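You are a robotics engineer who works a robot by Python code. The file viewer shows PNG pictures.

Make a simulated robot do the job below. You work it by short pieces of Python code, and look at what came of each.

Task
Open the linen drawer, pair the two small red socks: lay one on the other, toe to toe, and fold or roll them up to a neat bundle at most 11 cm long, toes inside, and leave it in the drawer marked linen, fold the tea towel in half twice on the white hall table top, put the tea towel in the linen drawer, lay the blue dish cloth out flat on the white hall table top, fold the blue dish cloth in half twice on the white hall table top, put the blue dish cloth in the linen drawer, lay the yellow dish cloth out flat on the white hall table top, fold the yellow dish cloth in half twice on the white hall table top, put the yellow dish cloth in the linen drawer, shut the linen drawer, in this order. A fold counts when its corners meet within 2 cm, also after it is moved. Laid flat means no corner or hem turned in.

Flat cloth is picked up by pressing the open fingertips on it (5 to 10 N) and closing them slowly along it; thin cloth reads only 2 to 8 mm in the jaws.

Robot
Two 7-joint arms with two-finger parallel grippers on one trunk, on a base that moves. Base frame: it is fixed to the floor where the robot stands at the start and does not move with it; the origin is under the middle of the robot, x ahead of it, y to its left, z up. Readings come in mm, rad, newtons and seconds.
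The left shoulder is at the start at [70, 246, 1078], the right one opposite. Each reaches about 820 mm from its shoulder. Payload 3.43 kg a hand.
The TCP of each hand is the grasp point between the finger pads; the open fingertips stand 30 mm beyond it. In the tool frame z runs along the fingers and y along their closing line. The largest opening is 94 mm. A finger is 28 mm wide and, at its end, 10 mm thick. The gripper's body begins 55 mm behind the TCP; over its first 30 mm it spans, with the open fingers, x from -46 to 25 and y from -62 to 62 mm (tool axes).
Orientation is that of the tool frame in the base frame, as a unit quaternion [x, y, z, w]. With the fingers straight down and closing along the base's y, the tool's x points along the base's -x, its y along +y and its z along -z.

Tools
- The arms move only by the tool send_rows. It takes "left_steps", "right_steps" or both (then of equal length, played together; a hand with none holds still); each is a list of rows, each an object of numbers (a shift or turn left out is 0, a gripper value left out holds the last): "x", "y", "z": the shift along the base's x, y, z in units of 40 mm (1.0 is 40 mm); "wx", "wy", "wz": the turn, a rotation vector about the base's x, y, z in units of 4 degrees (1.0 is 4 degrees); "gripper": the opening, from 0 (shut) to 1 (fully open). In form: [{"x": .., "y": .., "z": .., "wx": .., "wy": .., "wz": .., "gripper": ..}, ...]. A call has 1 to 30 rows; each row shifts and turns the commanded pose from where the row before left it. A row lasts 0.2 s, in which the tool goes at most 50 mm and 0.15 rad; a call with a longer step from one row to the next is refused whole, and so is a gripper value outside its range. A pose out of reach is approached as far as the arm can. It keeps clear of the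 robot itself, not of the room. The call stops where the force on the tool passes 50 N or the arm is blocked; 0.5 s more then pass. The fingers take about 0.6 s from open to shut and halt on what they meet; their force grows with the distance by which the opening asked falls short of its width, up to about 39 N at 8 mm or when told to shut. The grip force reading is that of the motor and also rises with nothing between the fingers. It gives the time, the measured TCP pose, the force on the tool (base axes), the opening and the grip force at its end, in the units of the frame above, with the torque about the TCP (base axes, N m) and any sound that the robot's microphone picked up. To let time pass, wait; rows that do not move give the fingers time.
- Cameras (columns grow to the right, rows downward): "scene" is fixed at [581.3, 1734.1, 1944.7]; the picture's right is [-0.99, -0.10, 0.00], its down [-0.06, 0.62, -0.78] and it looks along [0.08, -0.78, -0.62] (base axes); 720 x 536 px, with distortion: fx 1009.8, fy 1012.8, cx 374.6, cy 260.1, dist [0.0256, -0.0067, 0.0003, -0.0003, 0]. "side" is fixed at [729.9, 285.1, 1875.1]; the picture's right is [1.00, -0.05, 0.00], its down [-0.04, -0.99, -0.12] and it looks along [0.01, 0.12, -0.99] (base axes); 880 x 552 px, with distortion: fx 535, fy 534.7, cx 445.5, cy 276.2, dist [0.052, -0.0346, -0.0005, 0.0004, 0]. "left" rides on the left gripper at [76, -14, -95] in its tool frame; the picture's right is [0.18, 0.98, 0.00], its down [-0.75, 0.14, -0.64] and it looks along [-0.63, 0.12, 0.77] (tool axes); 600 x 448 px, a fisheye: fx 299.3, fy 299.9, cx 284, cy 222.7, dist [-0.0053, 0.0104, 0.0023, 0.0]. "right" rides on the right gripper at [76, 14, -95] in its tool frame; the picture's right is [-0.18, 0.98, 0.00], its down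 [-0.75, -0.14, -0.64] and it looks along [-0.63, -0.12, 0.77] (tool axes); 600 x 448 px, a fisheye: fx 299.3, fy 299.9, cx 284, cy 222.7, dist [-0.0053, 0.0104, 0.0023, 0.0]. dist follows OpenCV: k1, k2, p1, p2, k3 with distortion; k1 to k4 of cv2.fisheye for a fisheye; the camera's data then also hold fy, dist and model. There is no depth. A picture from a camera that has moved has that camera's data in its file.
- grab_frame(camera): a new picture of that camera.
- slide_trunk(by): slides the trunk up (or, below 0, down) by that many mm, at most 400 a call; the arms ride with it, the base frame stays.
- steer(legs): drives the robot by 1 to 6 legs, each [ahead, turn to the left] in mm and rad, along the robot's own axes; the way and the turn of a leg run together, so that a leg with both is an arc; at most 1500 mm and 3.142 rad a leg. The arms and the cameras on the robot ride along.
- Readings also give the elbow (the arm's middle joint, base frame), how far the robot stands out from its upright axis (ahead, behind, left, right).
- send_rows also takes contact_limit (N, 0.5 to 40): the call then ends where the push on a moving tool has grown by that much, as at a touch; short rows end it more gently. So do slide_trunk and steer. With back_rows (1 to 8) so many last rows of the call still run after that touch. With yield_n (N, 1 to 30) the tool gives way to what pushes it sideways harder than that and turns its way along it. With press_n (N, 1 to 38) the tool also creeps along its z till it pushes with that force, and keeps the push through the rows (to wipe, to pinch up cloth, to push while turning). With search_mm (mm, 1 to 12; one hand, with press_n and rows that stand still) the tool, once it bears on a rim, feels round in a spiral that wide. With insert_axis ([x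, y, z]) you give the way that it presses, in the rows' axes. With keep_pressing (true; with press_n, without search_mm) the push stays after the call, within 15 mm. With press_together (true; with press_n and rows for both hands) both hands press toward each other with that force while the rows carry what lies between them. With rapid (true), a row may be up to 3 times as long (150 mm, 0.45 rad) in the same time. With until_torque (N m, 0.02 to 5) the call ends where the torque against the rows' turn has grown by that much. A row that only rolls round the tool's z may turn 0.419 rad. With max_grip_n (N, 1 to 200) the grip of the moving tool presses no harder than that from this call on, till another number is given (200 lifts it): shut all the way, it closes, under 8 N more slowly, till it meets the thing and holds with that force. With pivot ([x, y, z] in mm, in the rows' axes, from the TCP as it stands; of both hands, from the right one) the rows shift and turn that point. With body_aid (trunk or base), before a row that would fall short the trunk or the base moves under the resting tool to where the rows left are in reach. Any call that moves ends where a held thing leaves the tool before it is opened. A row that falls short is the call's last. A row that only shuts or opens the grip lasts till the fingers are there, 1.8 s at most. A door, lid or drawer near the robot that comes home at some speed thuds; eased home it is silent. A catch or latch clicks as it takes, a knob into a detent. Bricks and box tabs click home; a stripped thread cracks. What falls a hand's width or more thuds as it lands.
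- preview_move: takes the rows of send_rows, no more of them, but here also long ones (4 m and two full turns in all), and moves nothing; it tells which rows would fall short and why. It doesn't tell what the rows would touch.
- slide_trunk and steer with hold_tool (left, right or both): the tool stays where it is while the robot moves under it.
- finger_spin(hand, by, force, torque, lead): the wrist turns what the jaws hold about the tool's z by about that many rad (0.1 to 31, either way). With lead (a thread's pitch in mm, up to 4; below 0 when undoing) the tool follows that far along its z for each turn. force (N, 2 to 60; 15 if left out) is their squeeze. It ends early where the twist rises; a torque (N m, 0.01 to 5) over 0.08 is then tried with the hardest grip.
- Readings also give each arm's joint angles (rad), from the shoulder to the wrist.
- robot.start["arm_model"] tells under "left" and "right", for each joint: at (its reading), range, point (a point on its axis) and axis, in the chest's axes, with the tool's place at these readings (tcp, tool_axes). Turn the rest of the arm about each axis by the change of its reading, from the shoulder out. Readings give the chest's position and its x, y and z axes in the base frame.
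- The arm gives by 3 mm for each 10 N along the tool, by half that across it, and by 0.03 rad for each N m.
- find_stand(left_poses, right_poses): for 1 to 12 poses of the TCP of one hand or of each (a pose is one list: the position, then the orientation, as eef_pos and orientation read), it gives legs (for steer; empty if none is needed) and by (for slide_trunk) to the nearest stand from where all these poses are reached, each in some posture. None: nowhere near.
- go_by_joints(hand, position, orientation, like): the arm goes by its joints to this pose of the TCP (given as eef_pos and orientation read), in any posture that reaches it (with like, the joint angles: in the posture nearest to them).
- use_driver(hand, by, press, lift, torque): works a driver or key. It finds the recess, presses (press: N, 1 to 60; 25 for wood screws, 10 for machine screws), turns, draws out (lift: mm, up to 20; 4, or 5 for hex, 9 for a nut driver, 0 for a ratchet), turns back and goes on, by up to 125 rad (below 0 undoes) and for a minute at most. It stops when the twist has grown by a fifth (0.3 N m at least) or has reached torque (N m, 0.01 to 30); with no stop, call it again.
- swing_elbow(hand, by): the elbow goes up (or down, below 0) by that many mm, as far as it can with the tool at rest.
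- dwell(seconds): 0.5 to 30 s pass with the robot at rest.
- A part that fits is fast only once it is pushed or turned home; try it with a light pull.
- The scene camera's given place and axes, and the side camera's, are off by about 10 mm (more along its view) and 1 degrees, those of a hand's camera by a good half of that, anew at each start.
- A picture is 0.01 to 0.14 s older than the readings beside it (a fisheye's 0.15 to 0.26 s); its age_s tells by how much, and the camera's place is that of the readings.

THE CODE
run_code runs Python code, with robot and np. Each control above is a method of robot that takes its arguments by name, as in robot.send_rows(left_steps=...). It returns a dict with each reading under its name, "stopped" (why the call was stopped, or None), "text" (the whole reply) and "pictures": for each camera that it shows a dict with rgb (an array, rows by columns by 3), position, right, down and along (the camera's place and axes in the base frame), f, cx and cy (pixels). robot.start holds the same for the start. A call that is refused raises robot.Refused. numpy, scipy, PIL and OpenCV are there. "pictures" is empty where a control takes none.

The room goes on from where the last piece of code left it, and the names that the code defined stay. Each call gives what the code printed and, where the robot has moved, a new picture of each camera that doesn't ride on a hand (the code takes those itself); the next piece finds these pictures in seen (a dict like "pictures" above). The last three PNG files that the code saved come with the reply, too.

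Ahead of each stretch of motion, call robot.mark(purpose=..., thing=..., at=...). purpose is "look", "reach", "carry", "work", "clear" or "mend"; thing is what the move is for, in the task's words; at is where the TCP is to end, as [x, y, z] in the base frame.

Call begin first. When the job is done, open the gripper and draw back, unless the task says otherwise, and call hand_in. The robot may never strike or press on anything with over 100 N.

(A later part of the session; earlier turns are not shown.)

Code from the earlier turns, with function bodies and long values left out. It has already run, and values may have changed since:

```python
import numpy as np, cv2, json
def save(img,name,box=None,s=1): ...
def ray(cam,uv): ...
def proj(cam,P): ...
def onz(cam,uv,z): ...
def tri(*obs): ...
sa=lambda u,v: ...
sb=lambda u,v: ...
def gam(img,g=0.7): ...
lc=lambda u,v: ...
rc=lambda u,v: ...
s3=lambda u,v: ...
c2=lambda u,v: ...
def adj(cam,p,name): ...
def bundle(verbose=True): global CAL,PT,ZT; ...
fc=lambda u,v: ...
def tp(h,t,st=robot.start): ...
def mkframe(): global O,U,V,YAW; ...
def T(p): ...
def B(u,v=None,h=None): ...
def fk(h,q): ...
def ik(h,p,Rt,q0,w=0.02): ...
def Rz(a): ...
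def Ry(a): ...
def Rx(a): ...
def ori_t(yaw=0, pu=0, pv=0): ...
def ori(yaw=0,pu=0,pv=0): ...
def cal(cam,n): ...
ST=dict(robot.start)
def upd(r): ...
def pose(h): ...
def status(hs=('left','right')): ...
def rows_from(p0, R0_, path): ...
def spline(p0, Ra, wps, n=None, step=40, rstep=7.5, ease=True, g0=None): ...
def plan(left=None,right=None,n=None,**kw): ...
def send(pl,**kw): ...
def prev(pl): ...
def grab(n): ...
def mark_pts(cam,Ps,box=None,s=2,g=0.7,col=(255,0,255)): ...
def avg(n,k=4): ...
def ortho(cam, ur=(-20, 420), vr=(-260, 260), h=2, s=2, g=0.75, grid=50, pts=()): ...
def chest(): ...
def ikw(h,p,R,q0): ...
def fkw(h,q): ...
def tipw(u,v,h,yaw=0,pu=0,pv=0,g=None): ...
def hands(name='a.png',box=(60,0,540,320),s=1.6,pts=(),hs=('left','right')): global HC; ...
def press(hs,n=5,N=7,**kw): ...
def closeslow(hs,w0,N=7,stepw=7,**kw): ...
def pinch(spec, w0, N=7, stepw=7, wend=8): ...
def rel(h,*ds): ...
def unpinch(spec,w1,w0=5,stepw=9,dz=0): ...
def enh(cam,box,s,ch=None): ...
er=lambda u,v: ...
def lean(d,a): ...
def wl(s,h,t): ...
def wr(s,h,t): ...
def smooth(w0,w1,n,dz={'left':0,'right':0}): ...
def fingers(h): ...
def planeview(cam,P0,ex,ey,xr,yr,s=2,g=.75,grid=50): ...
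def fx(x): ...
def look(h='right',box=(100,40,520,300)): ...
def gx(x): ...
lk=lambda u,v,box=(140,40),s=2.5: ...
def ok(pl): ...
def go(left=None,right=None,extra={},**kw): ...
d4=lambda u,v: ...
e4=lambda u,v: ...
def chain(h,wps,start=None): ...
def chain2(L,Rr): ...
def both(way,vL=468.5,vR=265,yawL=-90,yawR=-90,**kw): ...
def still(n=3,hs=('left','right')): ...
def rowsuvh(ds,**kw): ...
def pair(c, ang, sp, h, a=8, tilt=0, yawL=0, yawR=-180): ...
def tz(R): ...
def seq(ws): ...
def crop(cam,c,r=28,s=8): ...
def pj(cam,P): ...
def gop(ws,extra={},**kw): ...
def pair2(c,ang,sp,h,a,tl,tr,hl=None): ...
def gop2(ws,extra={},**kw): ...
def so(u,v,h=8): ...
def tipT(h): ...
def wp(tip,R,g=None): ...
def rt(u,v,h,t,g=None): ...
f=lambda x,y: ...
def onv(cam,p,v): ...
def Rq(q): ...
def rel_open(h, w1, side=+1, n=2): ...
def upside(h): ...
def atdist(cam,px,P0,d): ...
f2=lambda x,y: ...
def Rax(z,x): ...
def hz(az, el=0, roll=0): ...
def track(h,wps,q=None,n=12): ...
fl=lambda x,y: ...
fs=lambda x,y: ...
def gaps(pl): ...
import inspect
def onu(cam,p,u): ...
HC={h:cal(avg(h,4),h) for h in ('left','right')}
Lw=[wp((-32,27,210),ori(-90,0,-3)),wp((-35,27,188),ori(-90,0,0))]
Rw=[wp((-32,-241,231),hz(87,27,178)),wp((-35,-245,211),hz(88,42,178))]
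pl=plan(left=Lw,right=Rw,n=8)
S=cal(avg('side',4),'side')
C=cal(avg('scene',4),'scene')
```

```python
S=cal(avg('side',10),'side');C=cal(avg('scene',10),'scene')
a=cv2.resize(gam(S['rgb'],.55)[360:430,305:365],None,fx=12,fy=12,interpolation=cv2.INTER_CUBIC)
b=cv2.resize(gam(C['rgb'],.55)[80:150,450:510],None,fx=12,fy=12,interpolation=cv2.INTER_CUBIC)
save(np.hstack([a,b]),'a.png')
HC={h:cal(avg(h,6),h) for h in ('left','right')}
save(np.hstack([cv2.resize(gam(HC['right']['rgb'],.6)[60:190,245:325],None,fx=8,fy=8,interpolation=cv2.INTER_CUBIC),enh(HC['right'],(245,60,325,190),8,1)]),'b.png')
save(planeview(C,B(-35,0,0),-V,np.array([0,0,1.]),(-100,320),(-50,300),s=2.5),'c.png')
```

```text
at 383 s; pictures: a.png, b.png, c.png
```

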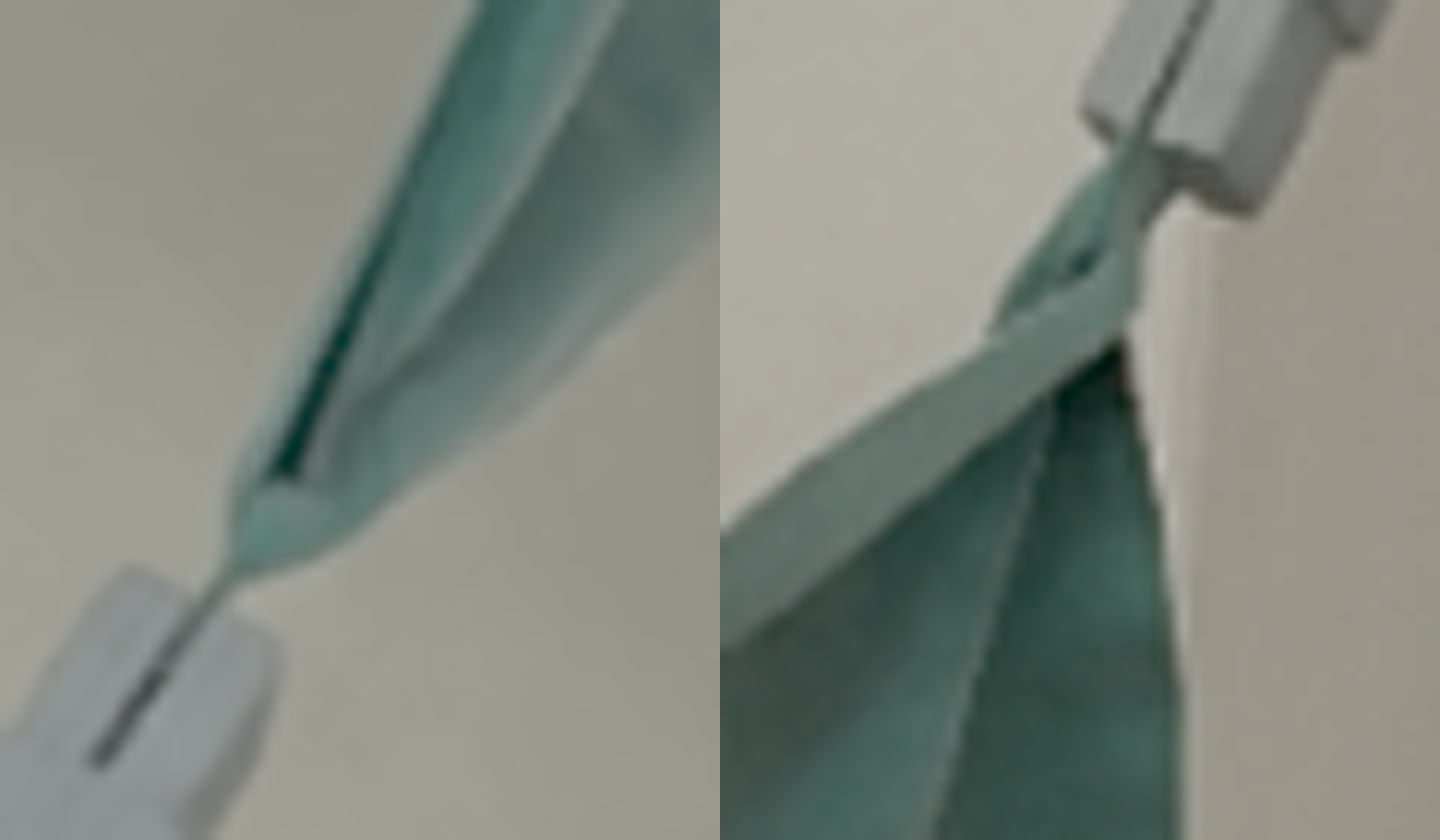

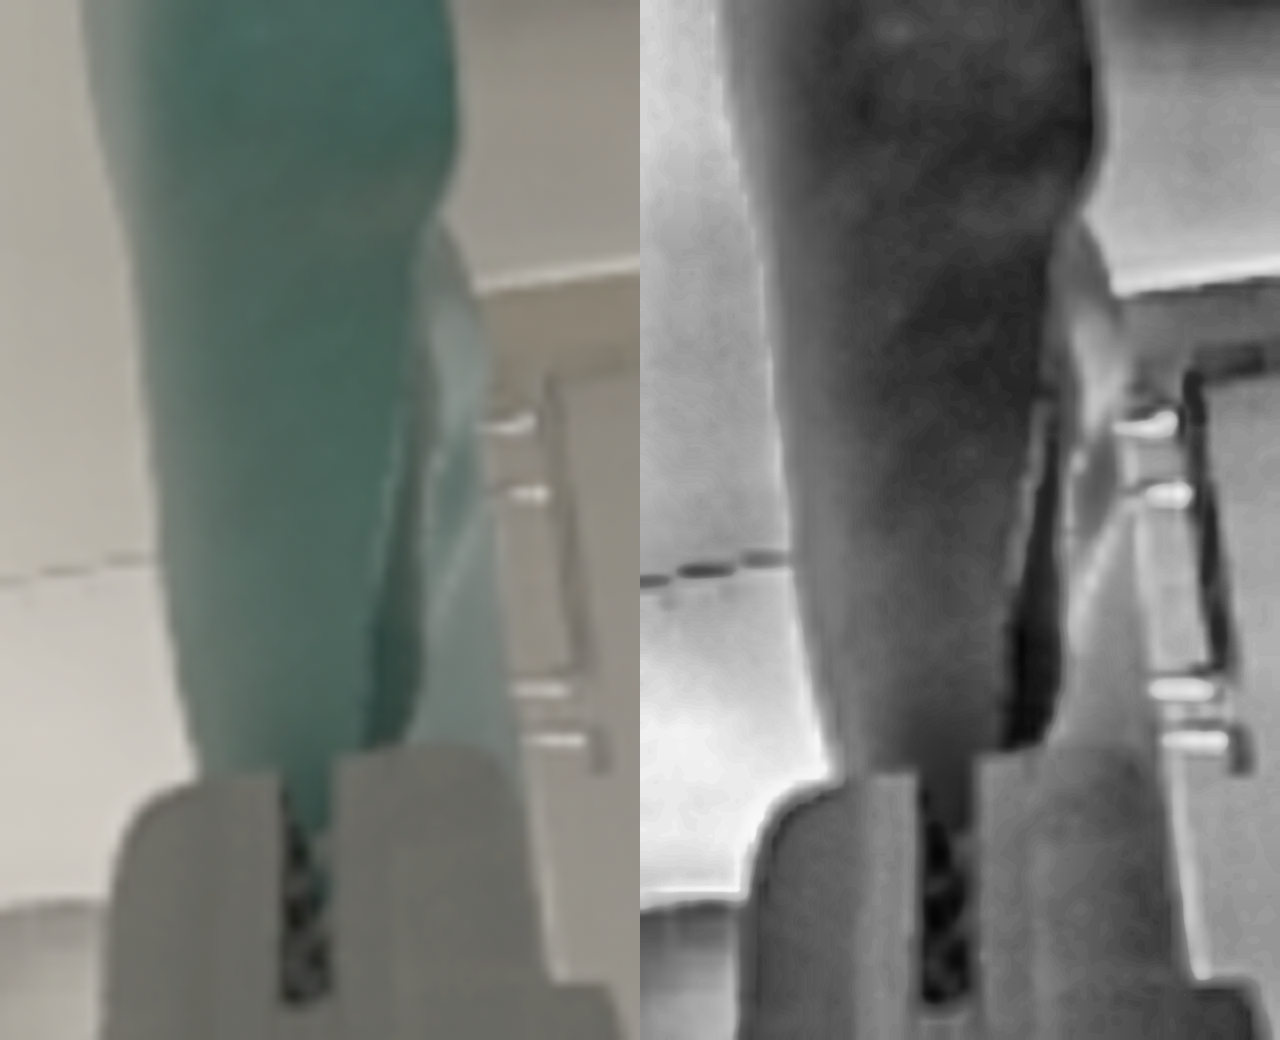

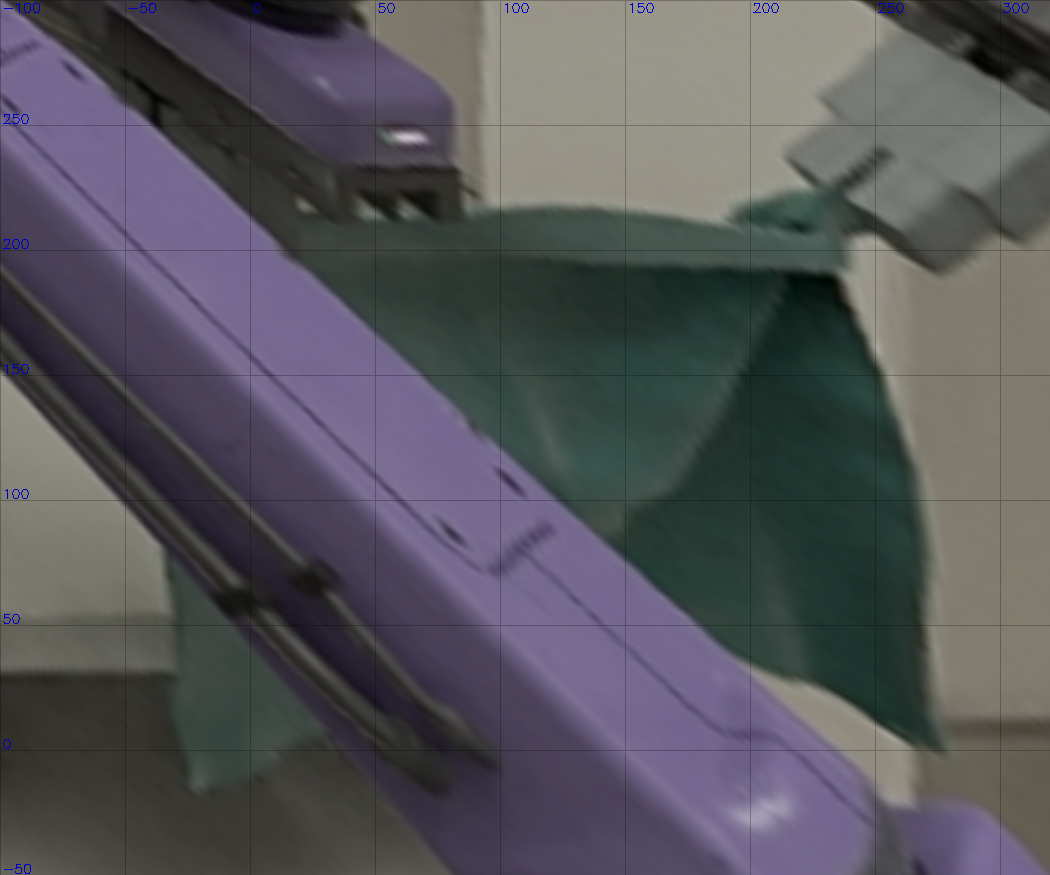

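```python
robot.mark(purpose='work',thing='tea towel',at=[float(x) for x in wp((-35,-253,211),hz(88,42,178))[0]])
go(right=[wp((-35,-253,211),hz(88,42,178))],n=3);status()
def look2(sb=(290,230,470,470),cb=(340,50,520,290),s=4,name='b.png',k=4):
    global S,C
    S=cal(avg('side',k),'side');C=cal(avg('scene',k),'scene')
    a=cv2.resize(gam(S['rgb'],.6)[sb[1]:sb[3],sb[0]:sb[2]],None,fx=s,fy=s,interpolation=cv2.INTER_CUBIC)
    b=cv2.resize(gam(C['rgb'],.6)[cb[1]:cb[3],cb[0]:cb[2]],None,fx=s,fy=s,interpolation=cv2.INTER_CUBIC)
    H=max(a.shape[0],b.shape[0]);pad=lambda i:np.pad(i,((0,H-i.shape[0]),(0,0),(0,0)))
    save(np.hstack([pad(a),pad(b)]),name)
look2(k=8)
a=cv2.resize(gam(S['rgb'],.55)[360:430,305:365],None,fx=12,fy=12,interpolation=cv2.INTER_CUBIC)
b=cv2.resize(gam(C['rgb'],.55)[80:150,450:510],None,fx=12,fy=12,interpolation=cv2.INTER_CUBIC)
save(np.hstack([a,b]),'a.png')
```

```text
left tcp [-35.8  27.2 218.3] tip [-35.7  27.  188.3] z [ 0.   -0.01 -1.  ] x [-0.    1.   -0.01] F [ 0.1 -1.4 -0.1] w 5.8 g 38.9 q [ 2.1   0.33  1.33  1.91 -0.63 -1.62  0.35]
right tcp [ -36.  -274.3  230.4] tip [ -35.4 -252.   210.4] z [ 0.02  0.75 -0.67] x [ 0.01 -0.67 -0.75] F [1.1 1.  0. ] w 1.4 g 39.4 q [2.05 1.82 1.24 2.13 1.81 1.69 1.42]
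t 384.3 stopped None chest [-413.   28.  328.]
at 393 s; pictures: scene, side, b.png, a.png
```

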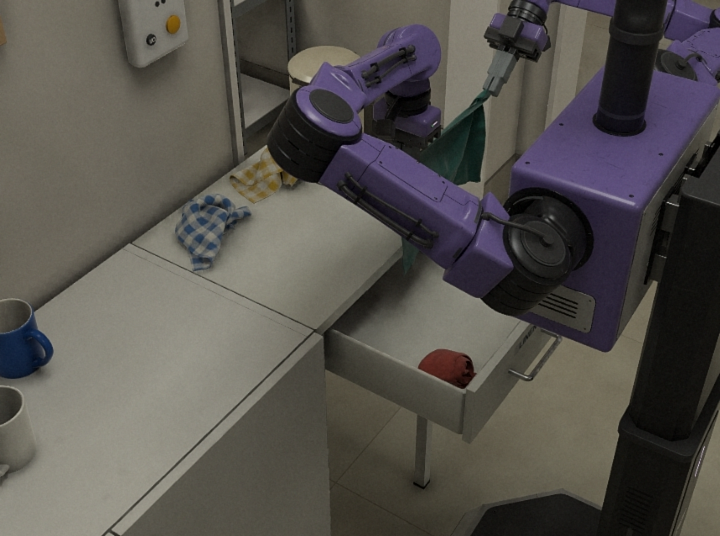

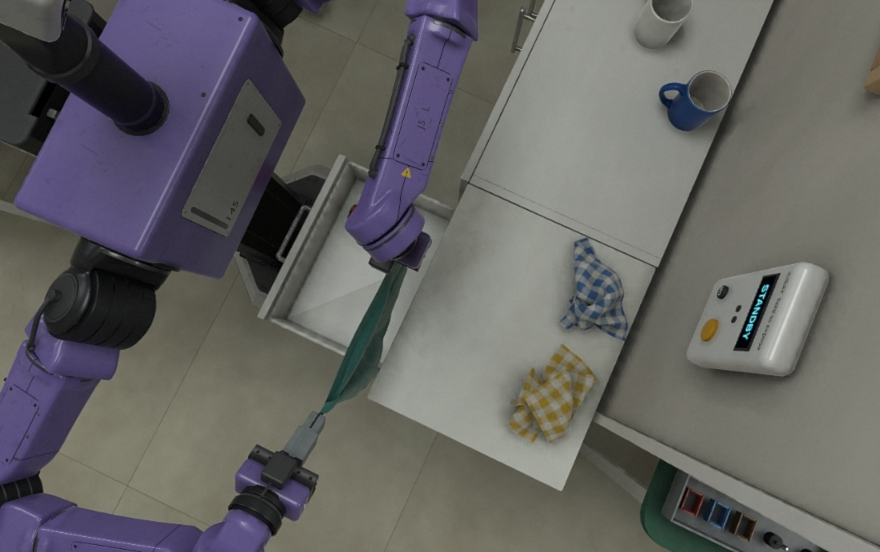

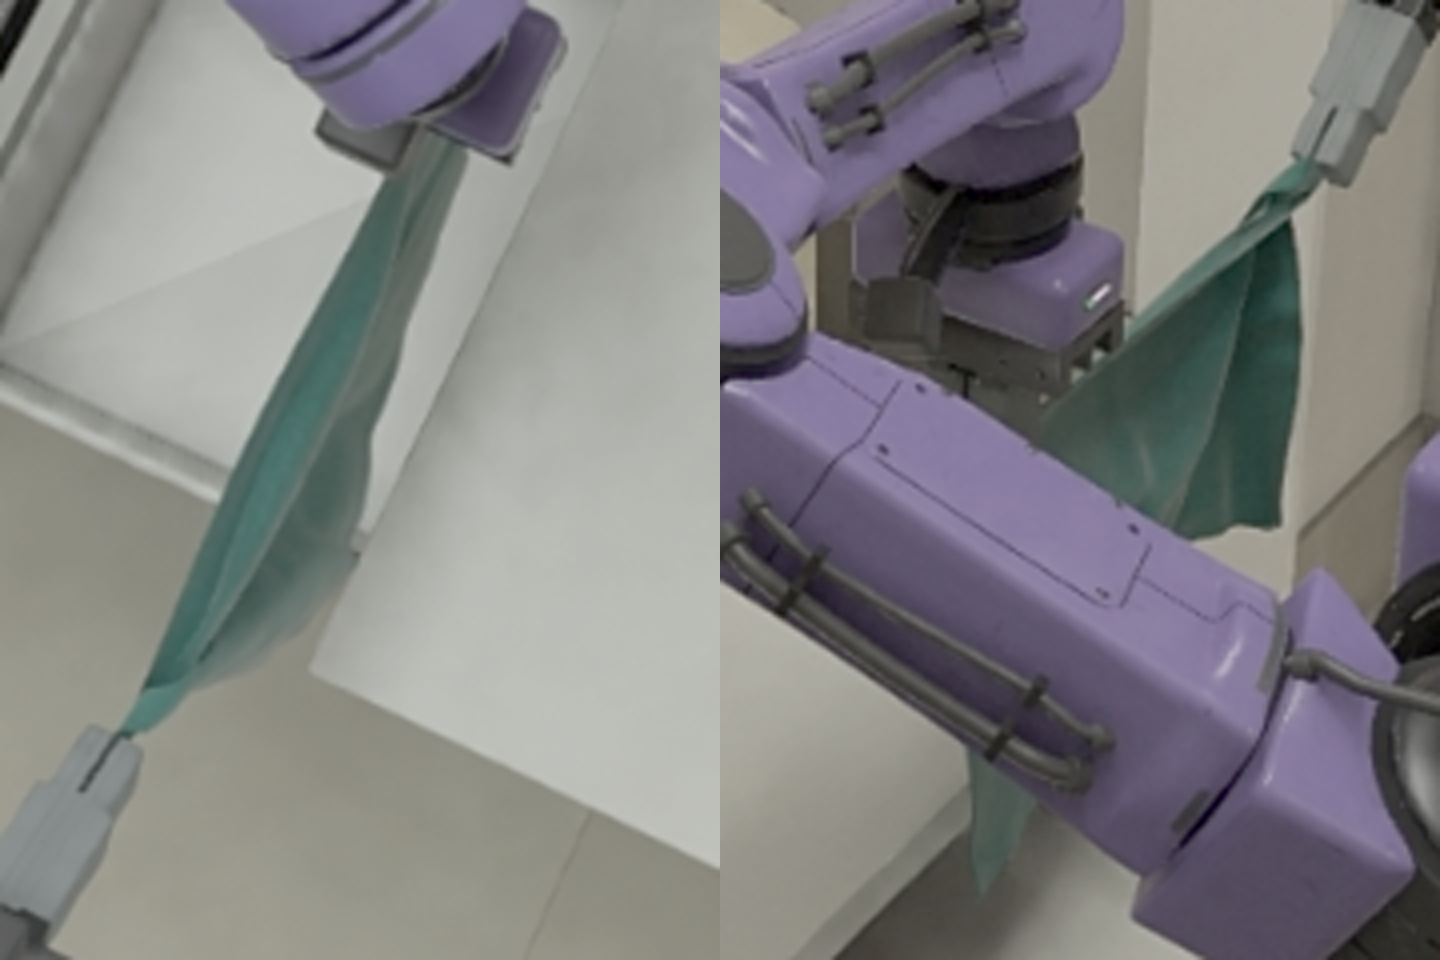

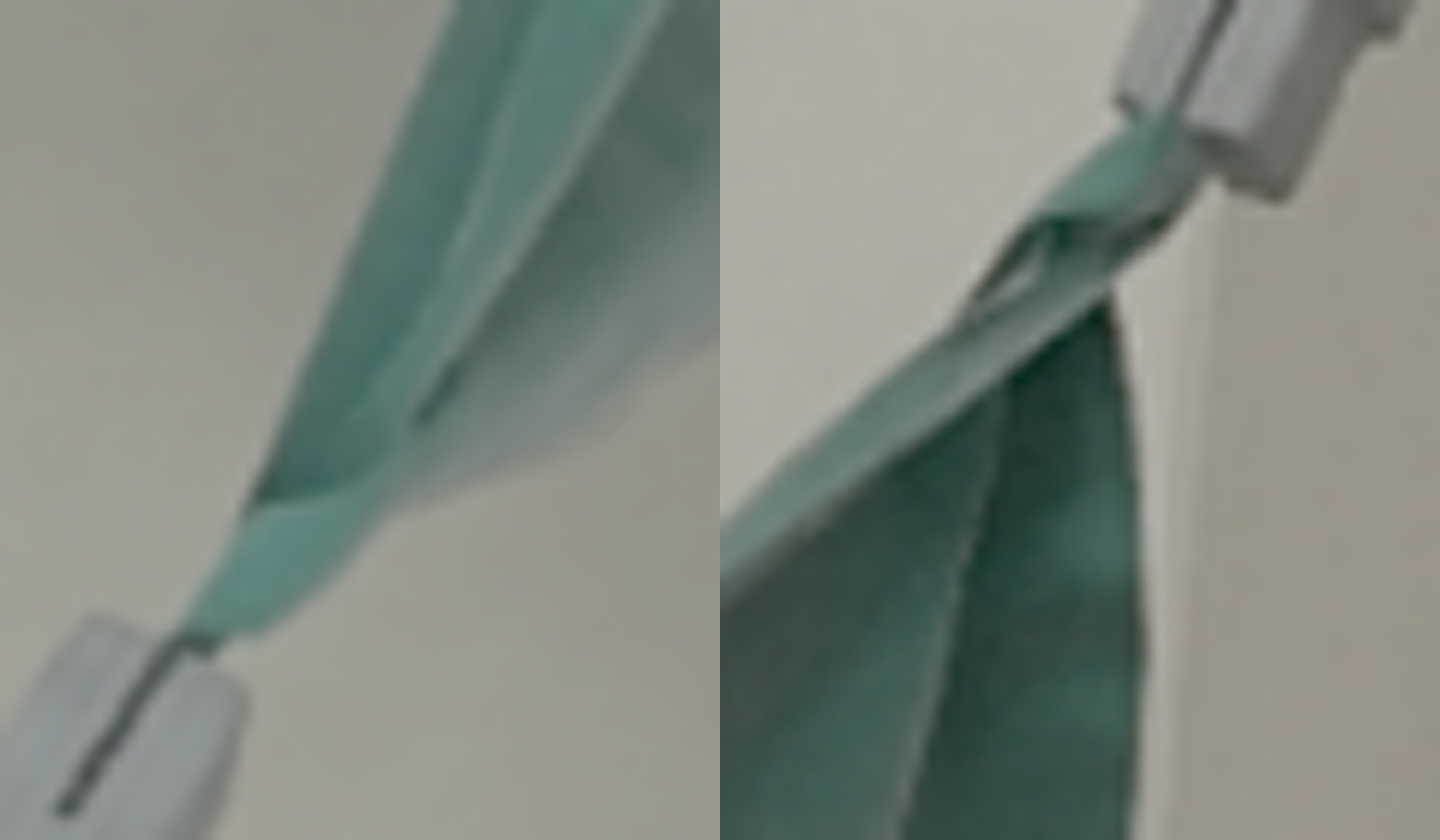

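```python
print([np.round(j['range'],2).tolist() for j in robot.start['arm_model']['right']['joints']] if 'joints' in robot.start['arm_model']['right'] else robot.start['arm_model']['right'])
print(T(ST['right_elbow']) if 'right_elbow' in ST else [k for k in ST])
for r in (220,240,260,280,300):
    print(r,chain('right',[wp((-35,-250,211),hz(88,30,(178+r)/2)),wp((-35,-250,211),hz(88,20,r))])[:200])
track('right',[wp((-35,-250,211),hz(88,20,240)),wp((150,-250,140),hz(88,20,260)),wp((40,-250,20),hz(70,15,270)),wp((40,-250,20),hz(70,15,300))])
```

```text
{'at': [2.17293, 0.01152, 1.46503, 0.9718, 1.28491, 2.30802, -2.98504], 'range': [[-1.15192, 2.96706], [-0.40143, 2.56563], [-2.56563, 2.56563], [0.03491, 2.51327], [-2.86234, 2.86234], [-2.86234, 2.86234], [-3.00197, 3.00197]], 'point': [[69.8, -177.1, 0.1], [69.8, -246.3, 0.1], [141.4, -247.3, 49.3], [310.4, -220.2, 161.7], [385.3, -149.9, 204.0], [503.9, 35.4, 261.5], [503.8, 35.4, 206.5]], 'axis': [[0.0, -1.0, 0.0], [0.5666, 0.0, -0.824], [0.8239, -0.0115, 0.5666], [-0.5624, 0.1056, 0.8201], [0.5217, 0.8148, 0.2529], [-0.1346, 0.8553, -0.5003], [-0.0013, -0.0003, -1.0]], 'slides': [False, False, False, False, False, False, False], 'tcp': [503.7, 35.4, 71.5], 'tool_axes': [[-1.0, 0.0013, 0.0013], [0.0013, 1.0, -0.0003], [-0.0013, -0.0003, -1.0]]}
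[-359.12 -504.01  299.07]
220 every row is in reach
240 every row is in reach
260 every row is in reach
280 every row is in reach
300 every row is in reach
[1.93 1.87 1.15 2.03 2.19 1.58 2.23] (np.float64(1.2170879967167146e-05),)
[1.47 1.14 1.37 1.22 2.42 1.61 2.26] (np.float64(9.4151485914837e-06),)
[0.51 1.48 1.95 1.7  2.86 1.05 2.21] (np.float64(0.00029719502641670486),)
[0.51 1.48 1.95 1.7  2.86 1.05 2.74] (np.float64(8.279639675028269e-05),)
at 399 s; pictures: scene, side
```

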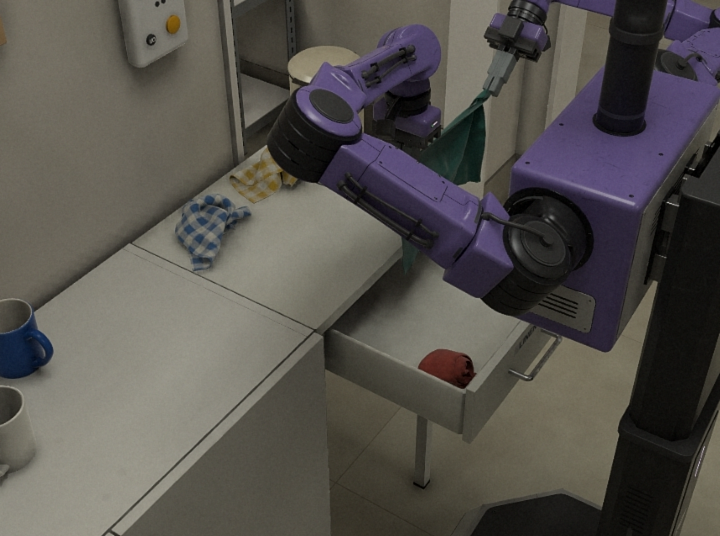

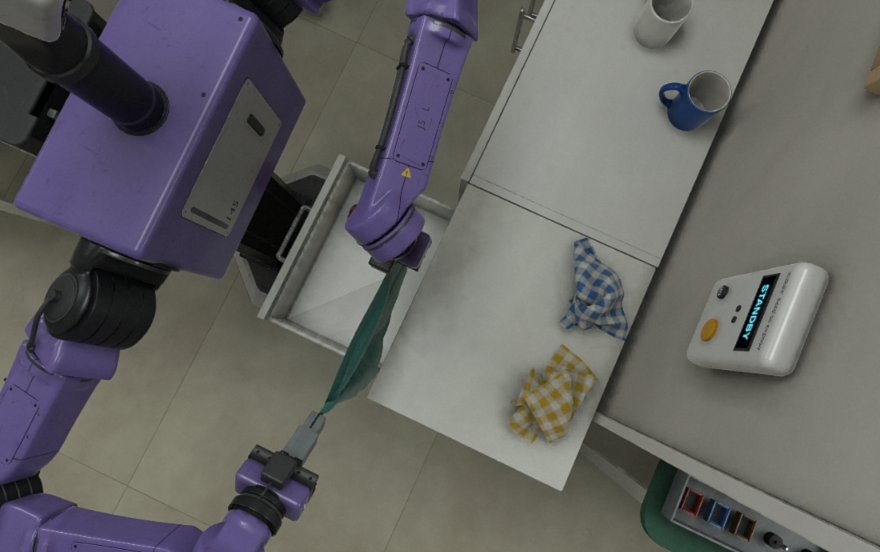

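```python
Rw=[wp((-35,-250,212),hz(88,30,235)),wp((-35,-251,213),hz(88,20,290))]
robot.mark(purpose='mend',thing='tea towel',at=[float(x) for x in Rw[-1][0]])
go(right=Rw,rstep=.14);status()
look2(k=8)
a=cv2.resize(gam(S['rgb'],.55)[360:430,305:365],None,fx=12,fy=12,interpolation=cv2.INTER_CUBIC)
b=cv2.resize(gam(C['rgb'],.55)[80:150,450:510],None,fx=12,fy=12,interpolation=cv2.INTER_CUBIC)
save(np.hstack([a,b]),'a.png')
HC={h:cal(avg(h,3),h) for h in ('left','right')}
save(gam(HC['right']['rgb'],.6),'c.png',(100,0,500,250),3)
```

```text
Traceback (most recent call last):
  File "code159", line 3, in <module>
    go(right=Rw,rstep=.14);status()
    ~~^^^^^^^^^^^^^^^^^^^^
  File "code60", line 20, in go
    assert ok(pl),'falls short'
           ~~^^^^
  File "code60", line 15, in ok
    t=robot.preview_move(**q)['text']
      ~~~~~~~~~~~~~~~~~~^^^^^
Refused: the rows must be a list of 1 to 30 entries
at 399 s; pictures: none, as the robot has not moved
```

```python
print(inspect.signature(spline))
go(right=Rw,n=16);status()
look2(k=8)
a=cv2.resize(gam(S['rgb'],.55)[360:430,305:365],None,fx=12,fy=12,interpolation=cv2.INTER_CUBIC)
b=cv2.resize(gam(C['rgb'],.55)[80:150,450:510],None,fx=12,fy=12,interpolation=cv2.INTER_CUBIC)
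save(np.hstack([a,b]),'a.png')
HC={h:cal(avg(h,3),h) for h in ('left','right')}
save(gam(HC['right']['rgb'],.6),'c.png',(100,0,500,250),3)
```

```text
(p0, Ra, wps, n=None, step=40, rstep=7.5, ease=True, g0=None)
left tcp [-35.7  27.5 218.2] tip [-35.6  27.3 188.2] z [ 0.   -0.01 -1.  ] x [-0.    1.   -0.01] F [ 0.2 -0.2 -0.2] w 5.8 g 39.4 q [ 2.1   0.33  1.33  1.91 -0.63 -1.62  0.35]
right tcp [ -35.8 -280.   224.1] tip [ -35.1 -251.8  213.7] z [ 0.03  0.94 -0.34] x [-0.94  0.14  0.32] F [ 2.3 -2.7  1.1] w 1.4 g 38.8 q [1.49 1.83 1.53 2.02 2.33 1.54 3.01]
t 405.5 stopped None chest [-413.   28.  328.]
at 416 s; pictures: scene, side, b.png, a.png, c.png
```

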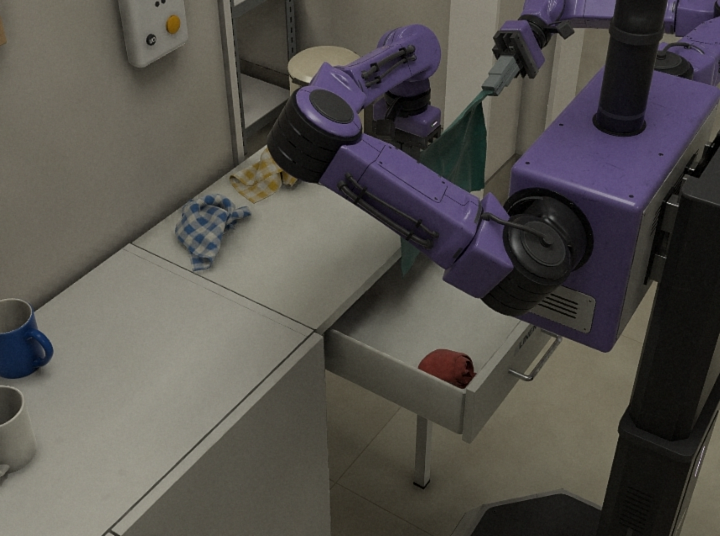

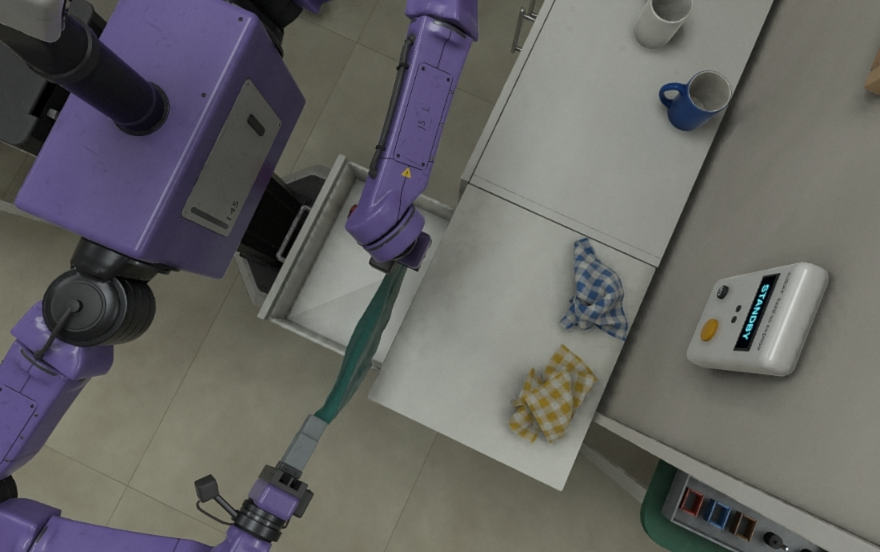

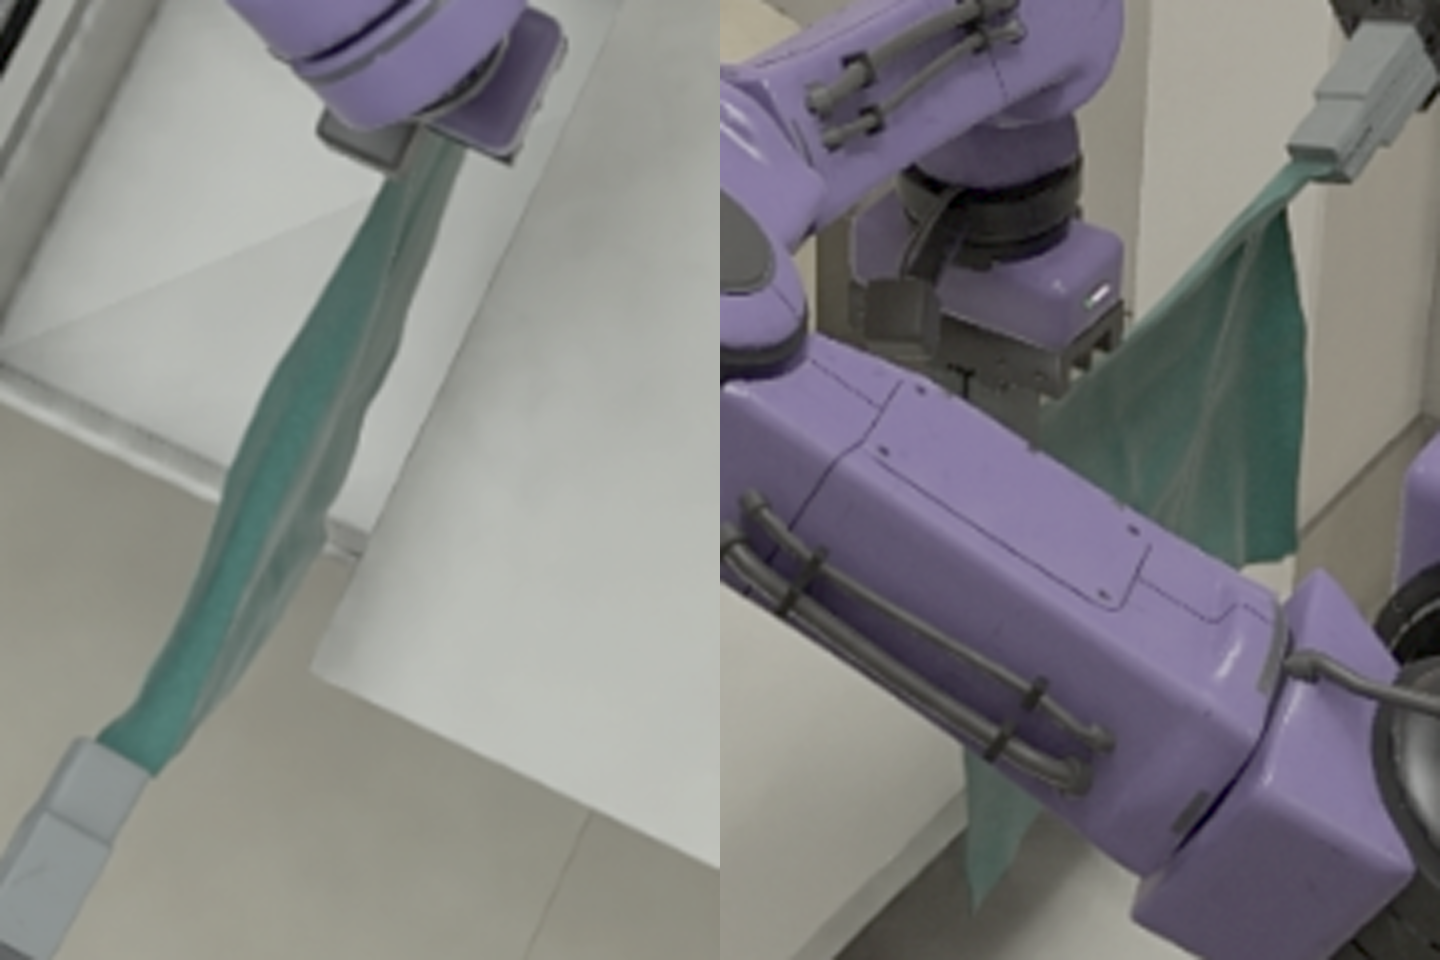

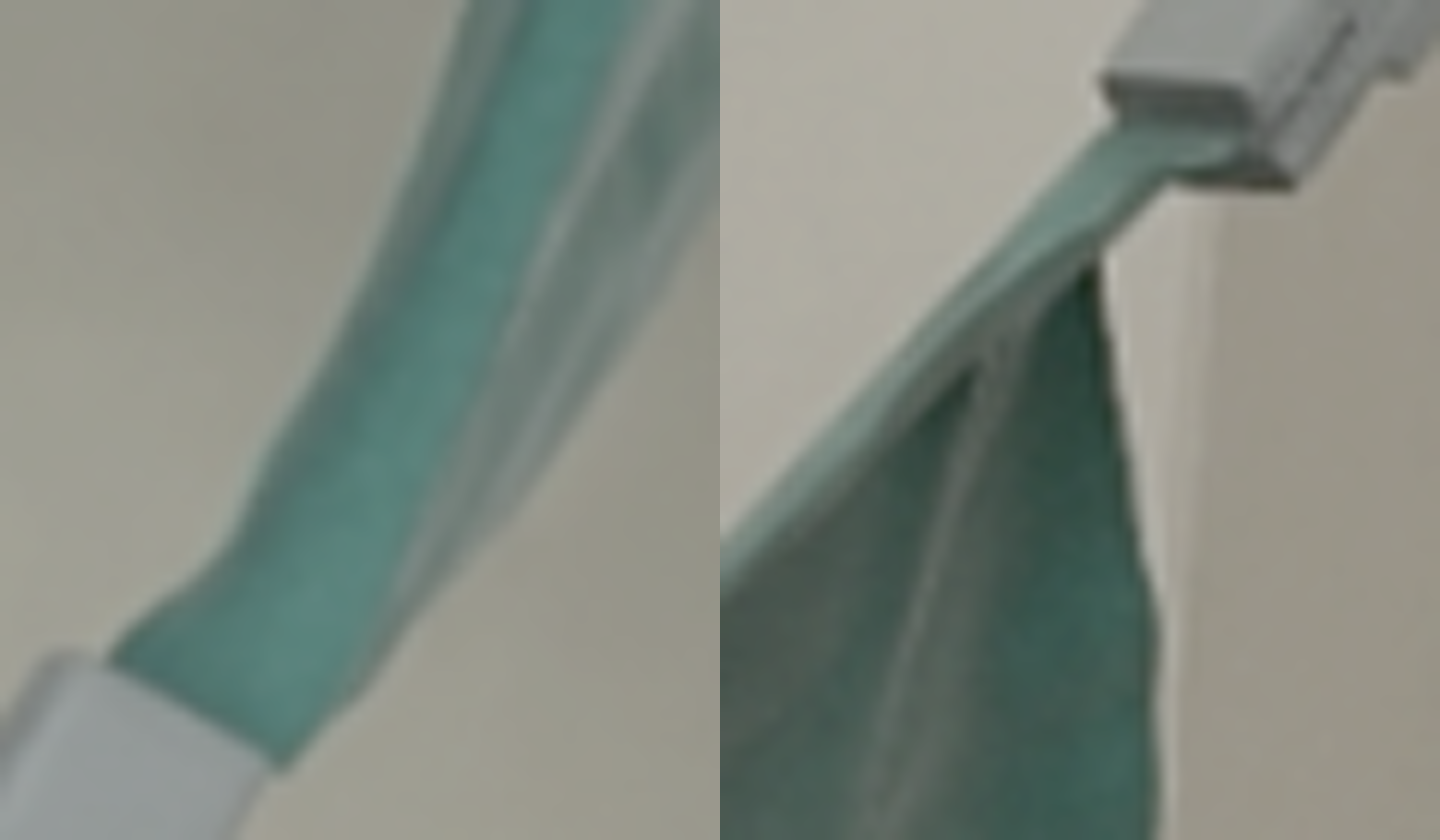

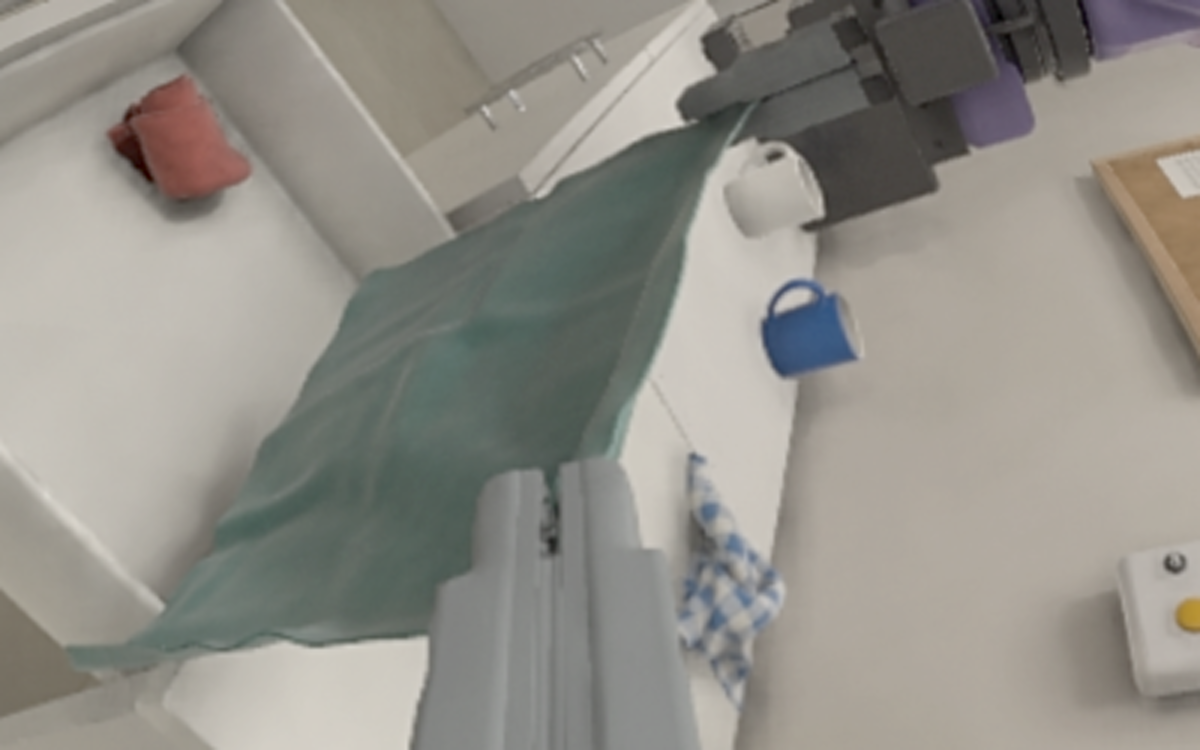

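```python
path=[(0,203,4),(50,183,9),(105,150,12),(160,112,12)]
Lw=[wp((u,27+dv,hc-30),ori(-90,0,0)) for u,hc,dv in path]
Rw=[wp((u,-252+dv,hc-5),hz(88,20,290)) for u,hc,dv in path]
pl=plan(left=Lw,right=Rw,n=16);print(ok(pl),gaps(pl))
robot.mark(purpose='work',thing='tea towel',at=[float(x) for x in Rw[-1][0]])
send(pl);status()
S=cal(avg('side',4),'side');C=cal(avg('scene',4),'scene')
save(np.hstack([ortho(S,(-60,280),(-320,120),h=4,s=2),ortho(C,(-60,280),(-320,120),h=4,s=2)]),'b.png')
hands('a.png',(0,0,600,448),1.4)
```

```text
True [265. 265. 265. 265. 265. 265. 265. 265. 265. 265. 265. 265. 265. 265. 265. 265.]
left tcp [160.3  38.8 112. ] tip [160.2  38.9  82. ] z [-0.01  0.   -1.  ] x [-0.  1.  0.] F [-0.8 -0.5 -0.7] w 5.8 g 39.0 q [ 1.71  0.08  1.25  1.08 -0.8  -1.65 -0.16]
right tcp [ 158.8 -268.   116.8] tip [ 159.9 -239.8  106.5] z [ 0.04  0.94 -0.34] x [-0.93  0.15  0.32] F [ 1.7 -2.5  1.1] w 1.4 g 38.9 q [1.34 1.08 1.47 1.14 2.4  1.59 2.76]
t 419.7 stopped None chest [-413.   28.  328.]
at 426 s; pictures: scene, side, b.png, a.png
```

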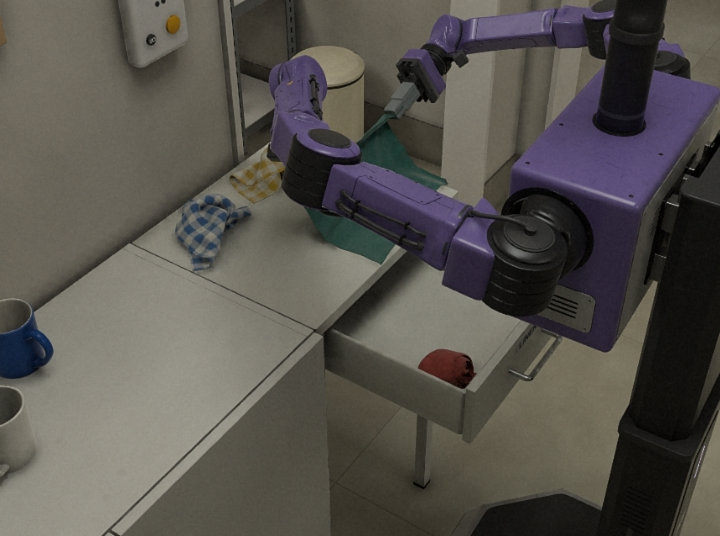

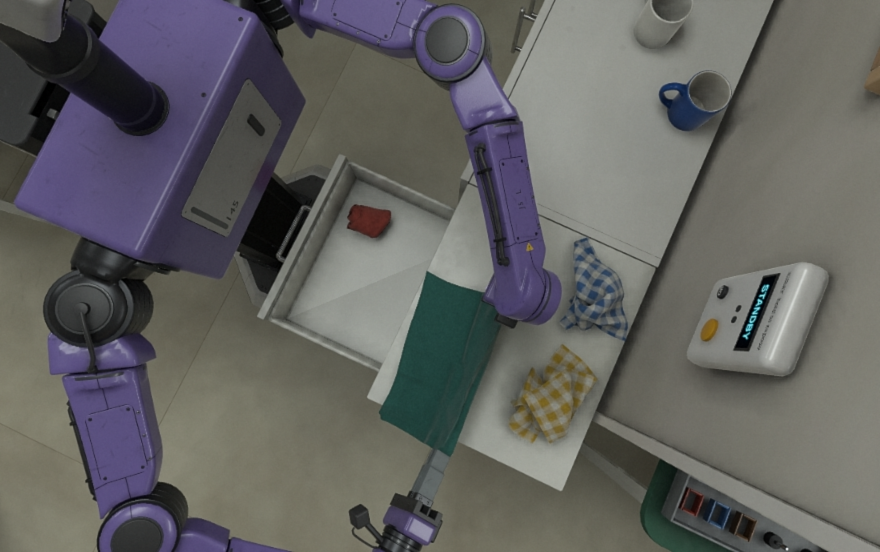

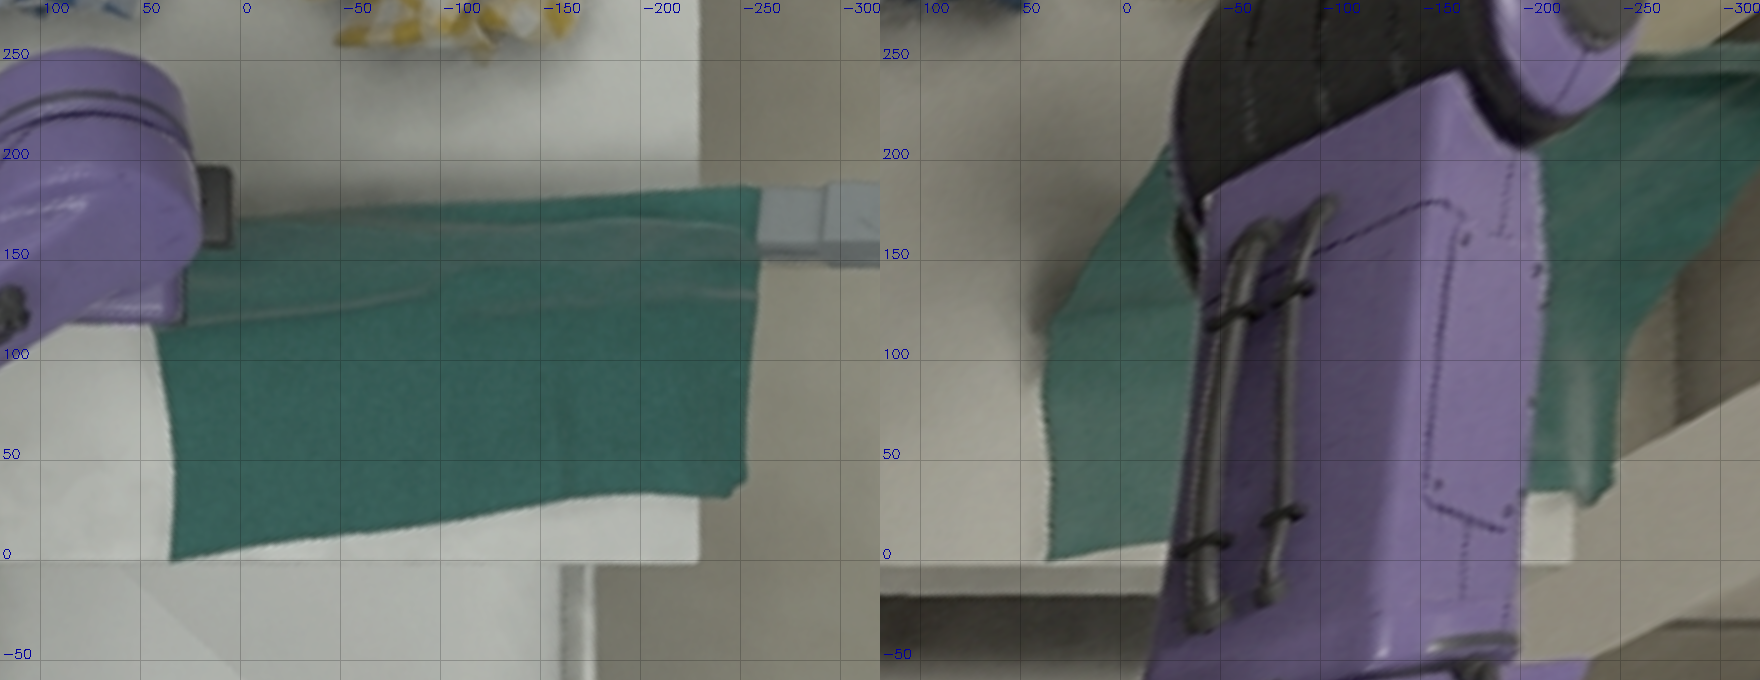

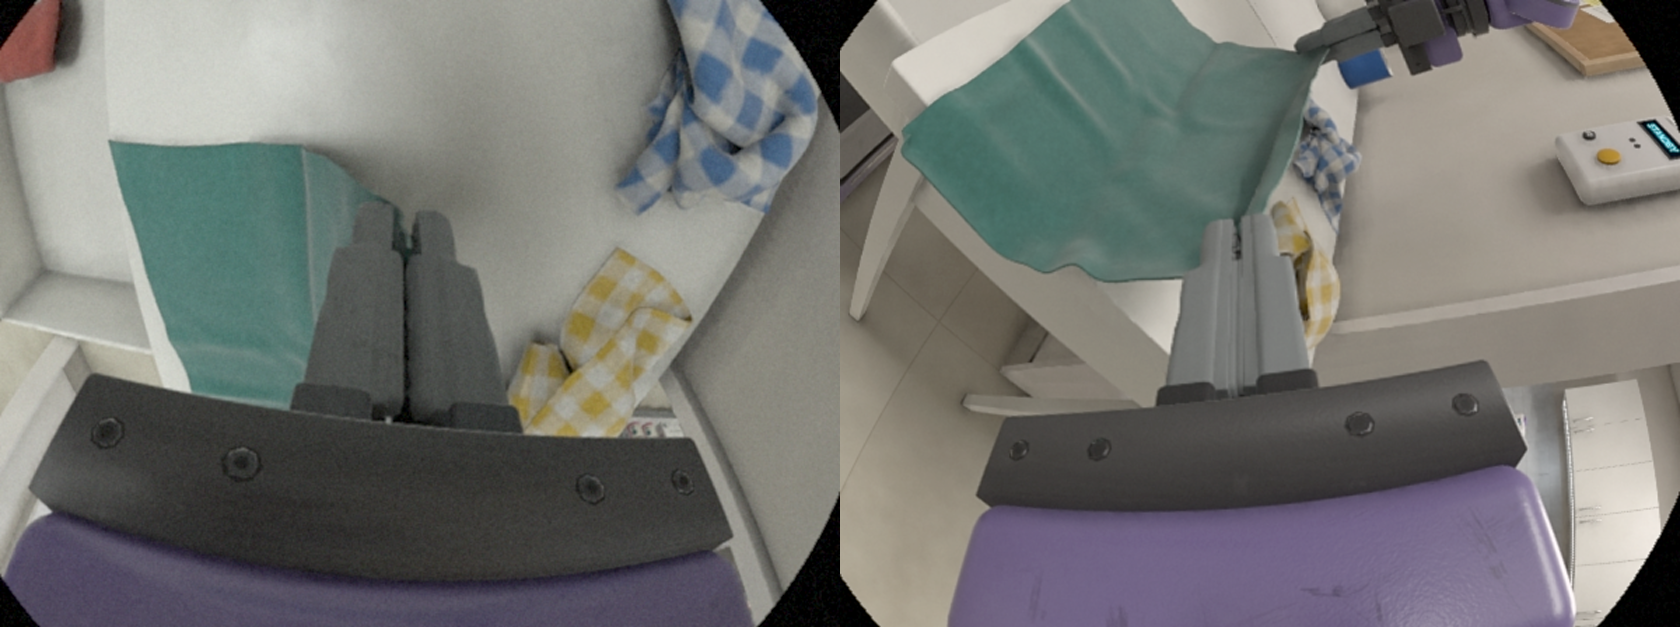

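```python
HC={h:cal(avg(h,6),h) for h in ('left','right')}
S=cal(avg('side',8),'side');C=cal(avg('scene',8),'scene')
a=crop(HC['right'],(60,95),45,8);b=cv2.resize(crop(S,so(35,-248),20,12),(720,720))
save(np.hstack([a,b]),'a.png')
save(np.hstack([ortho(HC['left'],(-30,150),(-60,100),h=4,s=4,grid=20),ortho(HC['right'],(-30,150),(-290,-130),h=4,s=4,grid=20)]),'b.png')
```

```text
at 431 s; pictures: a.png, b.png
```

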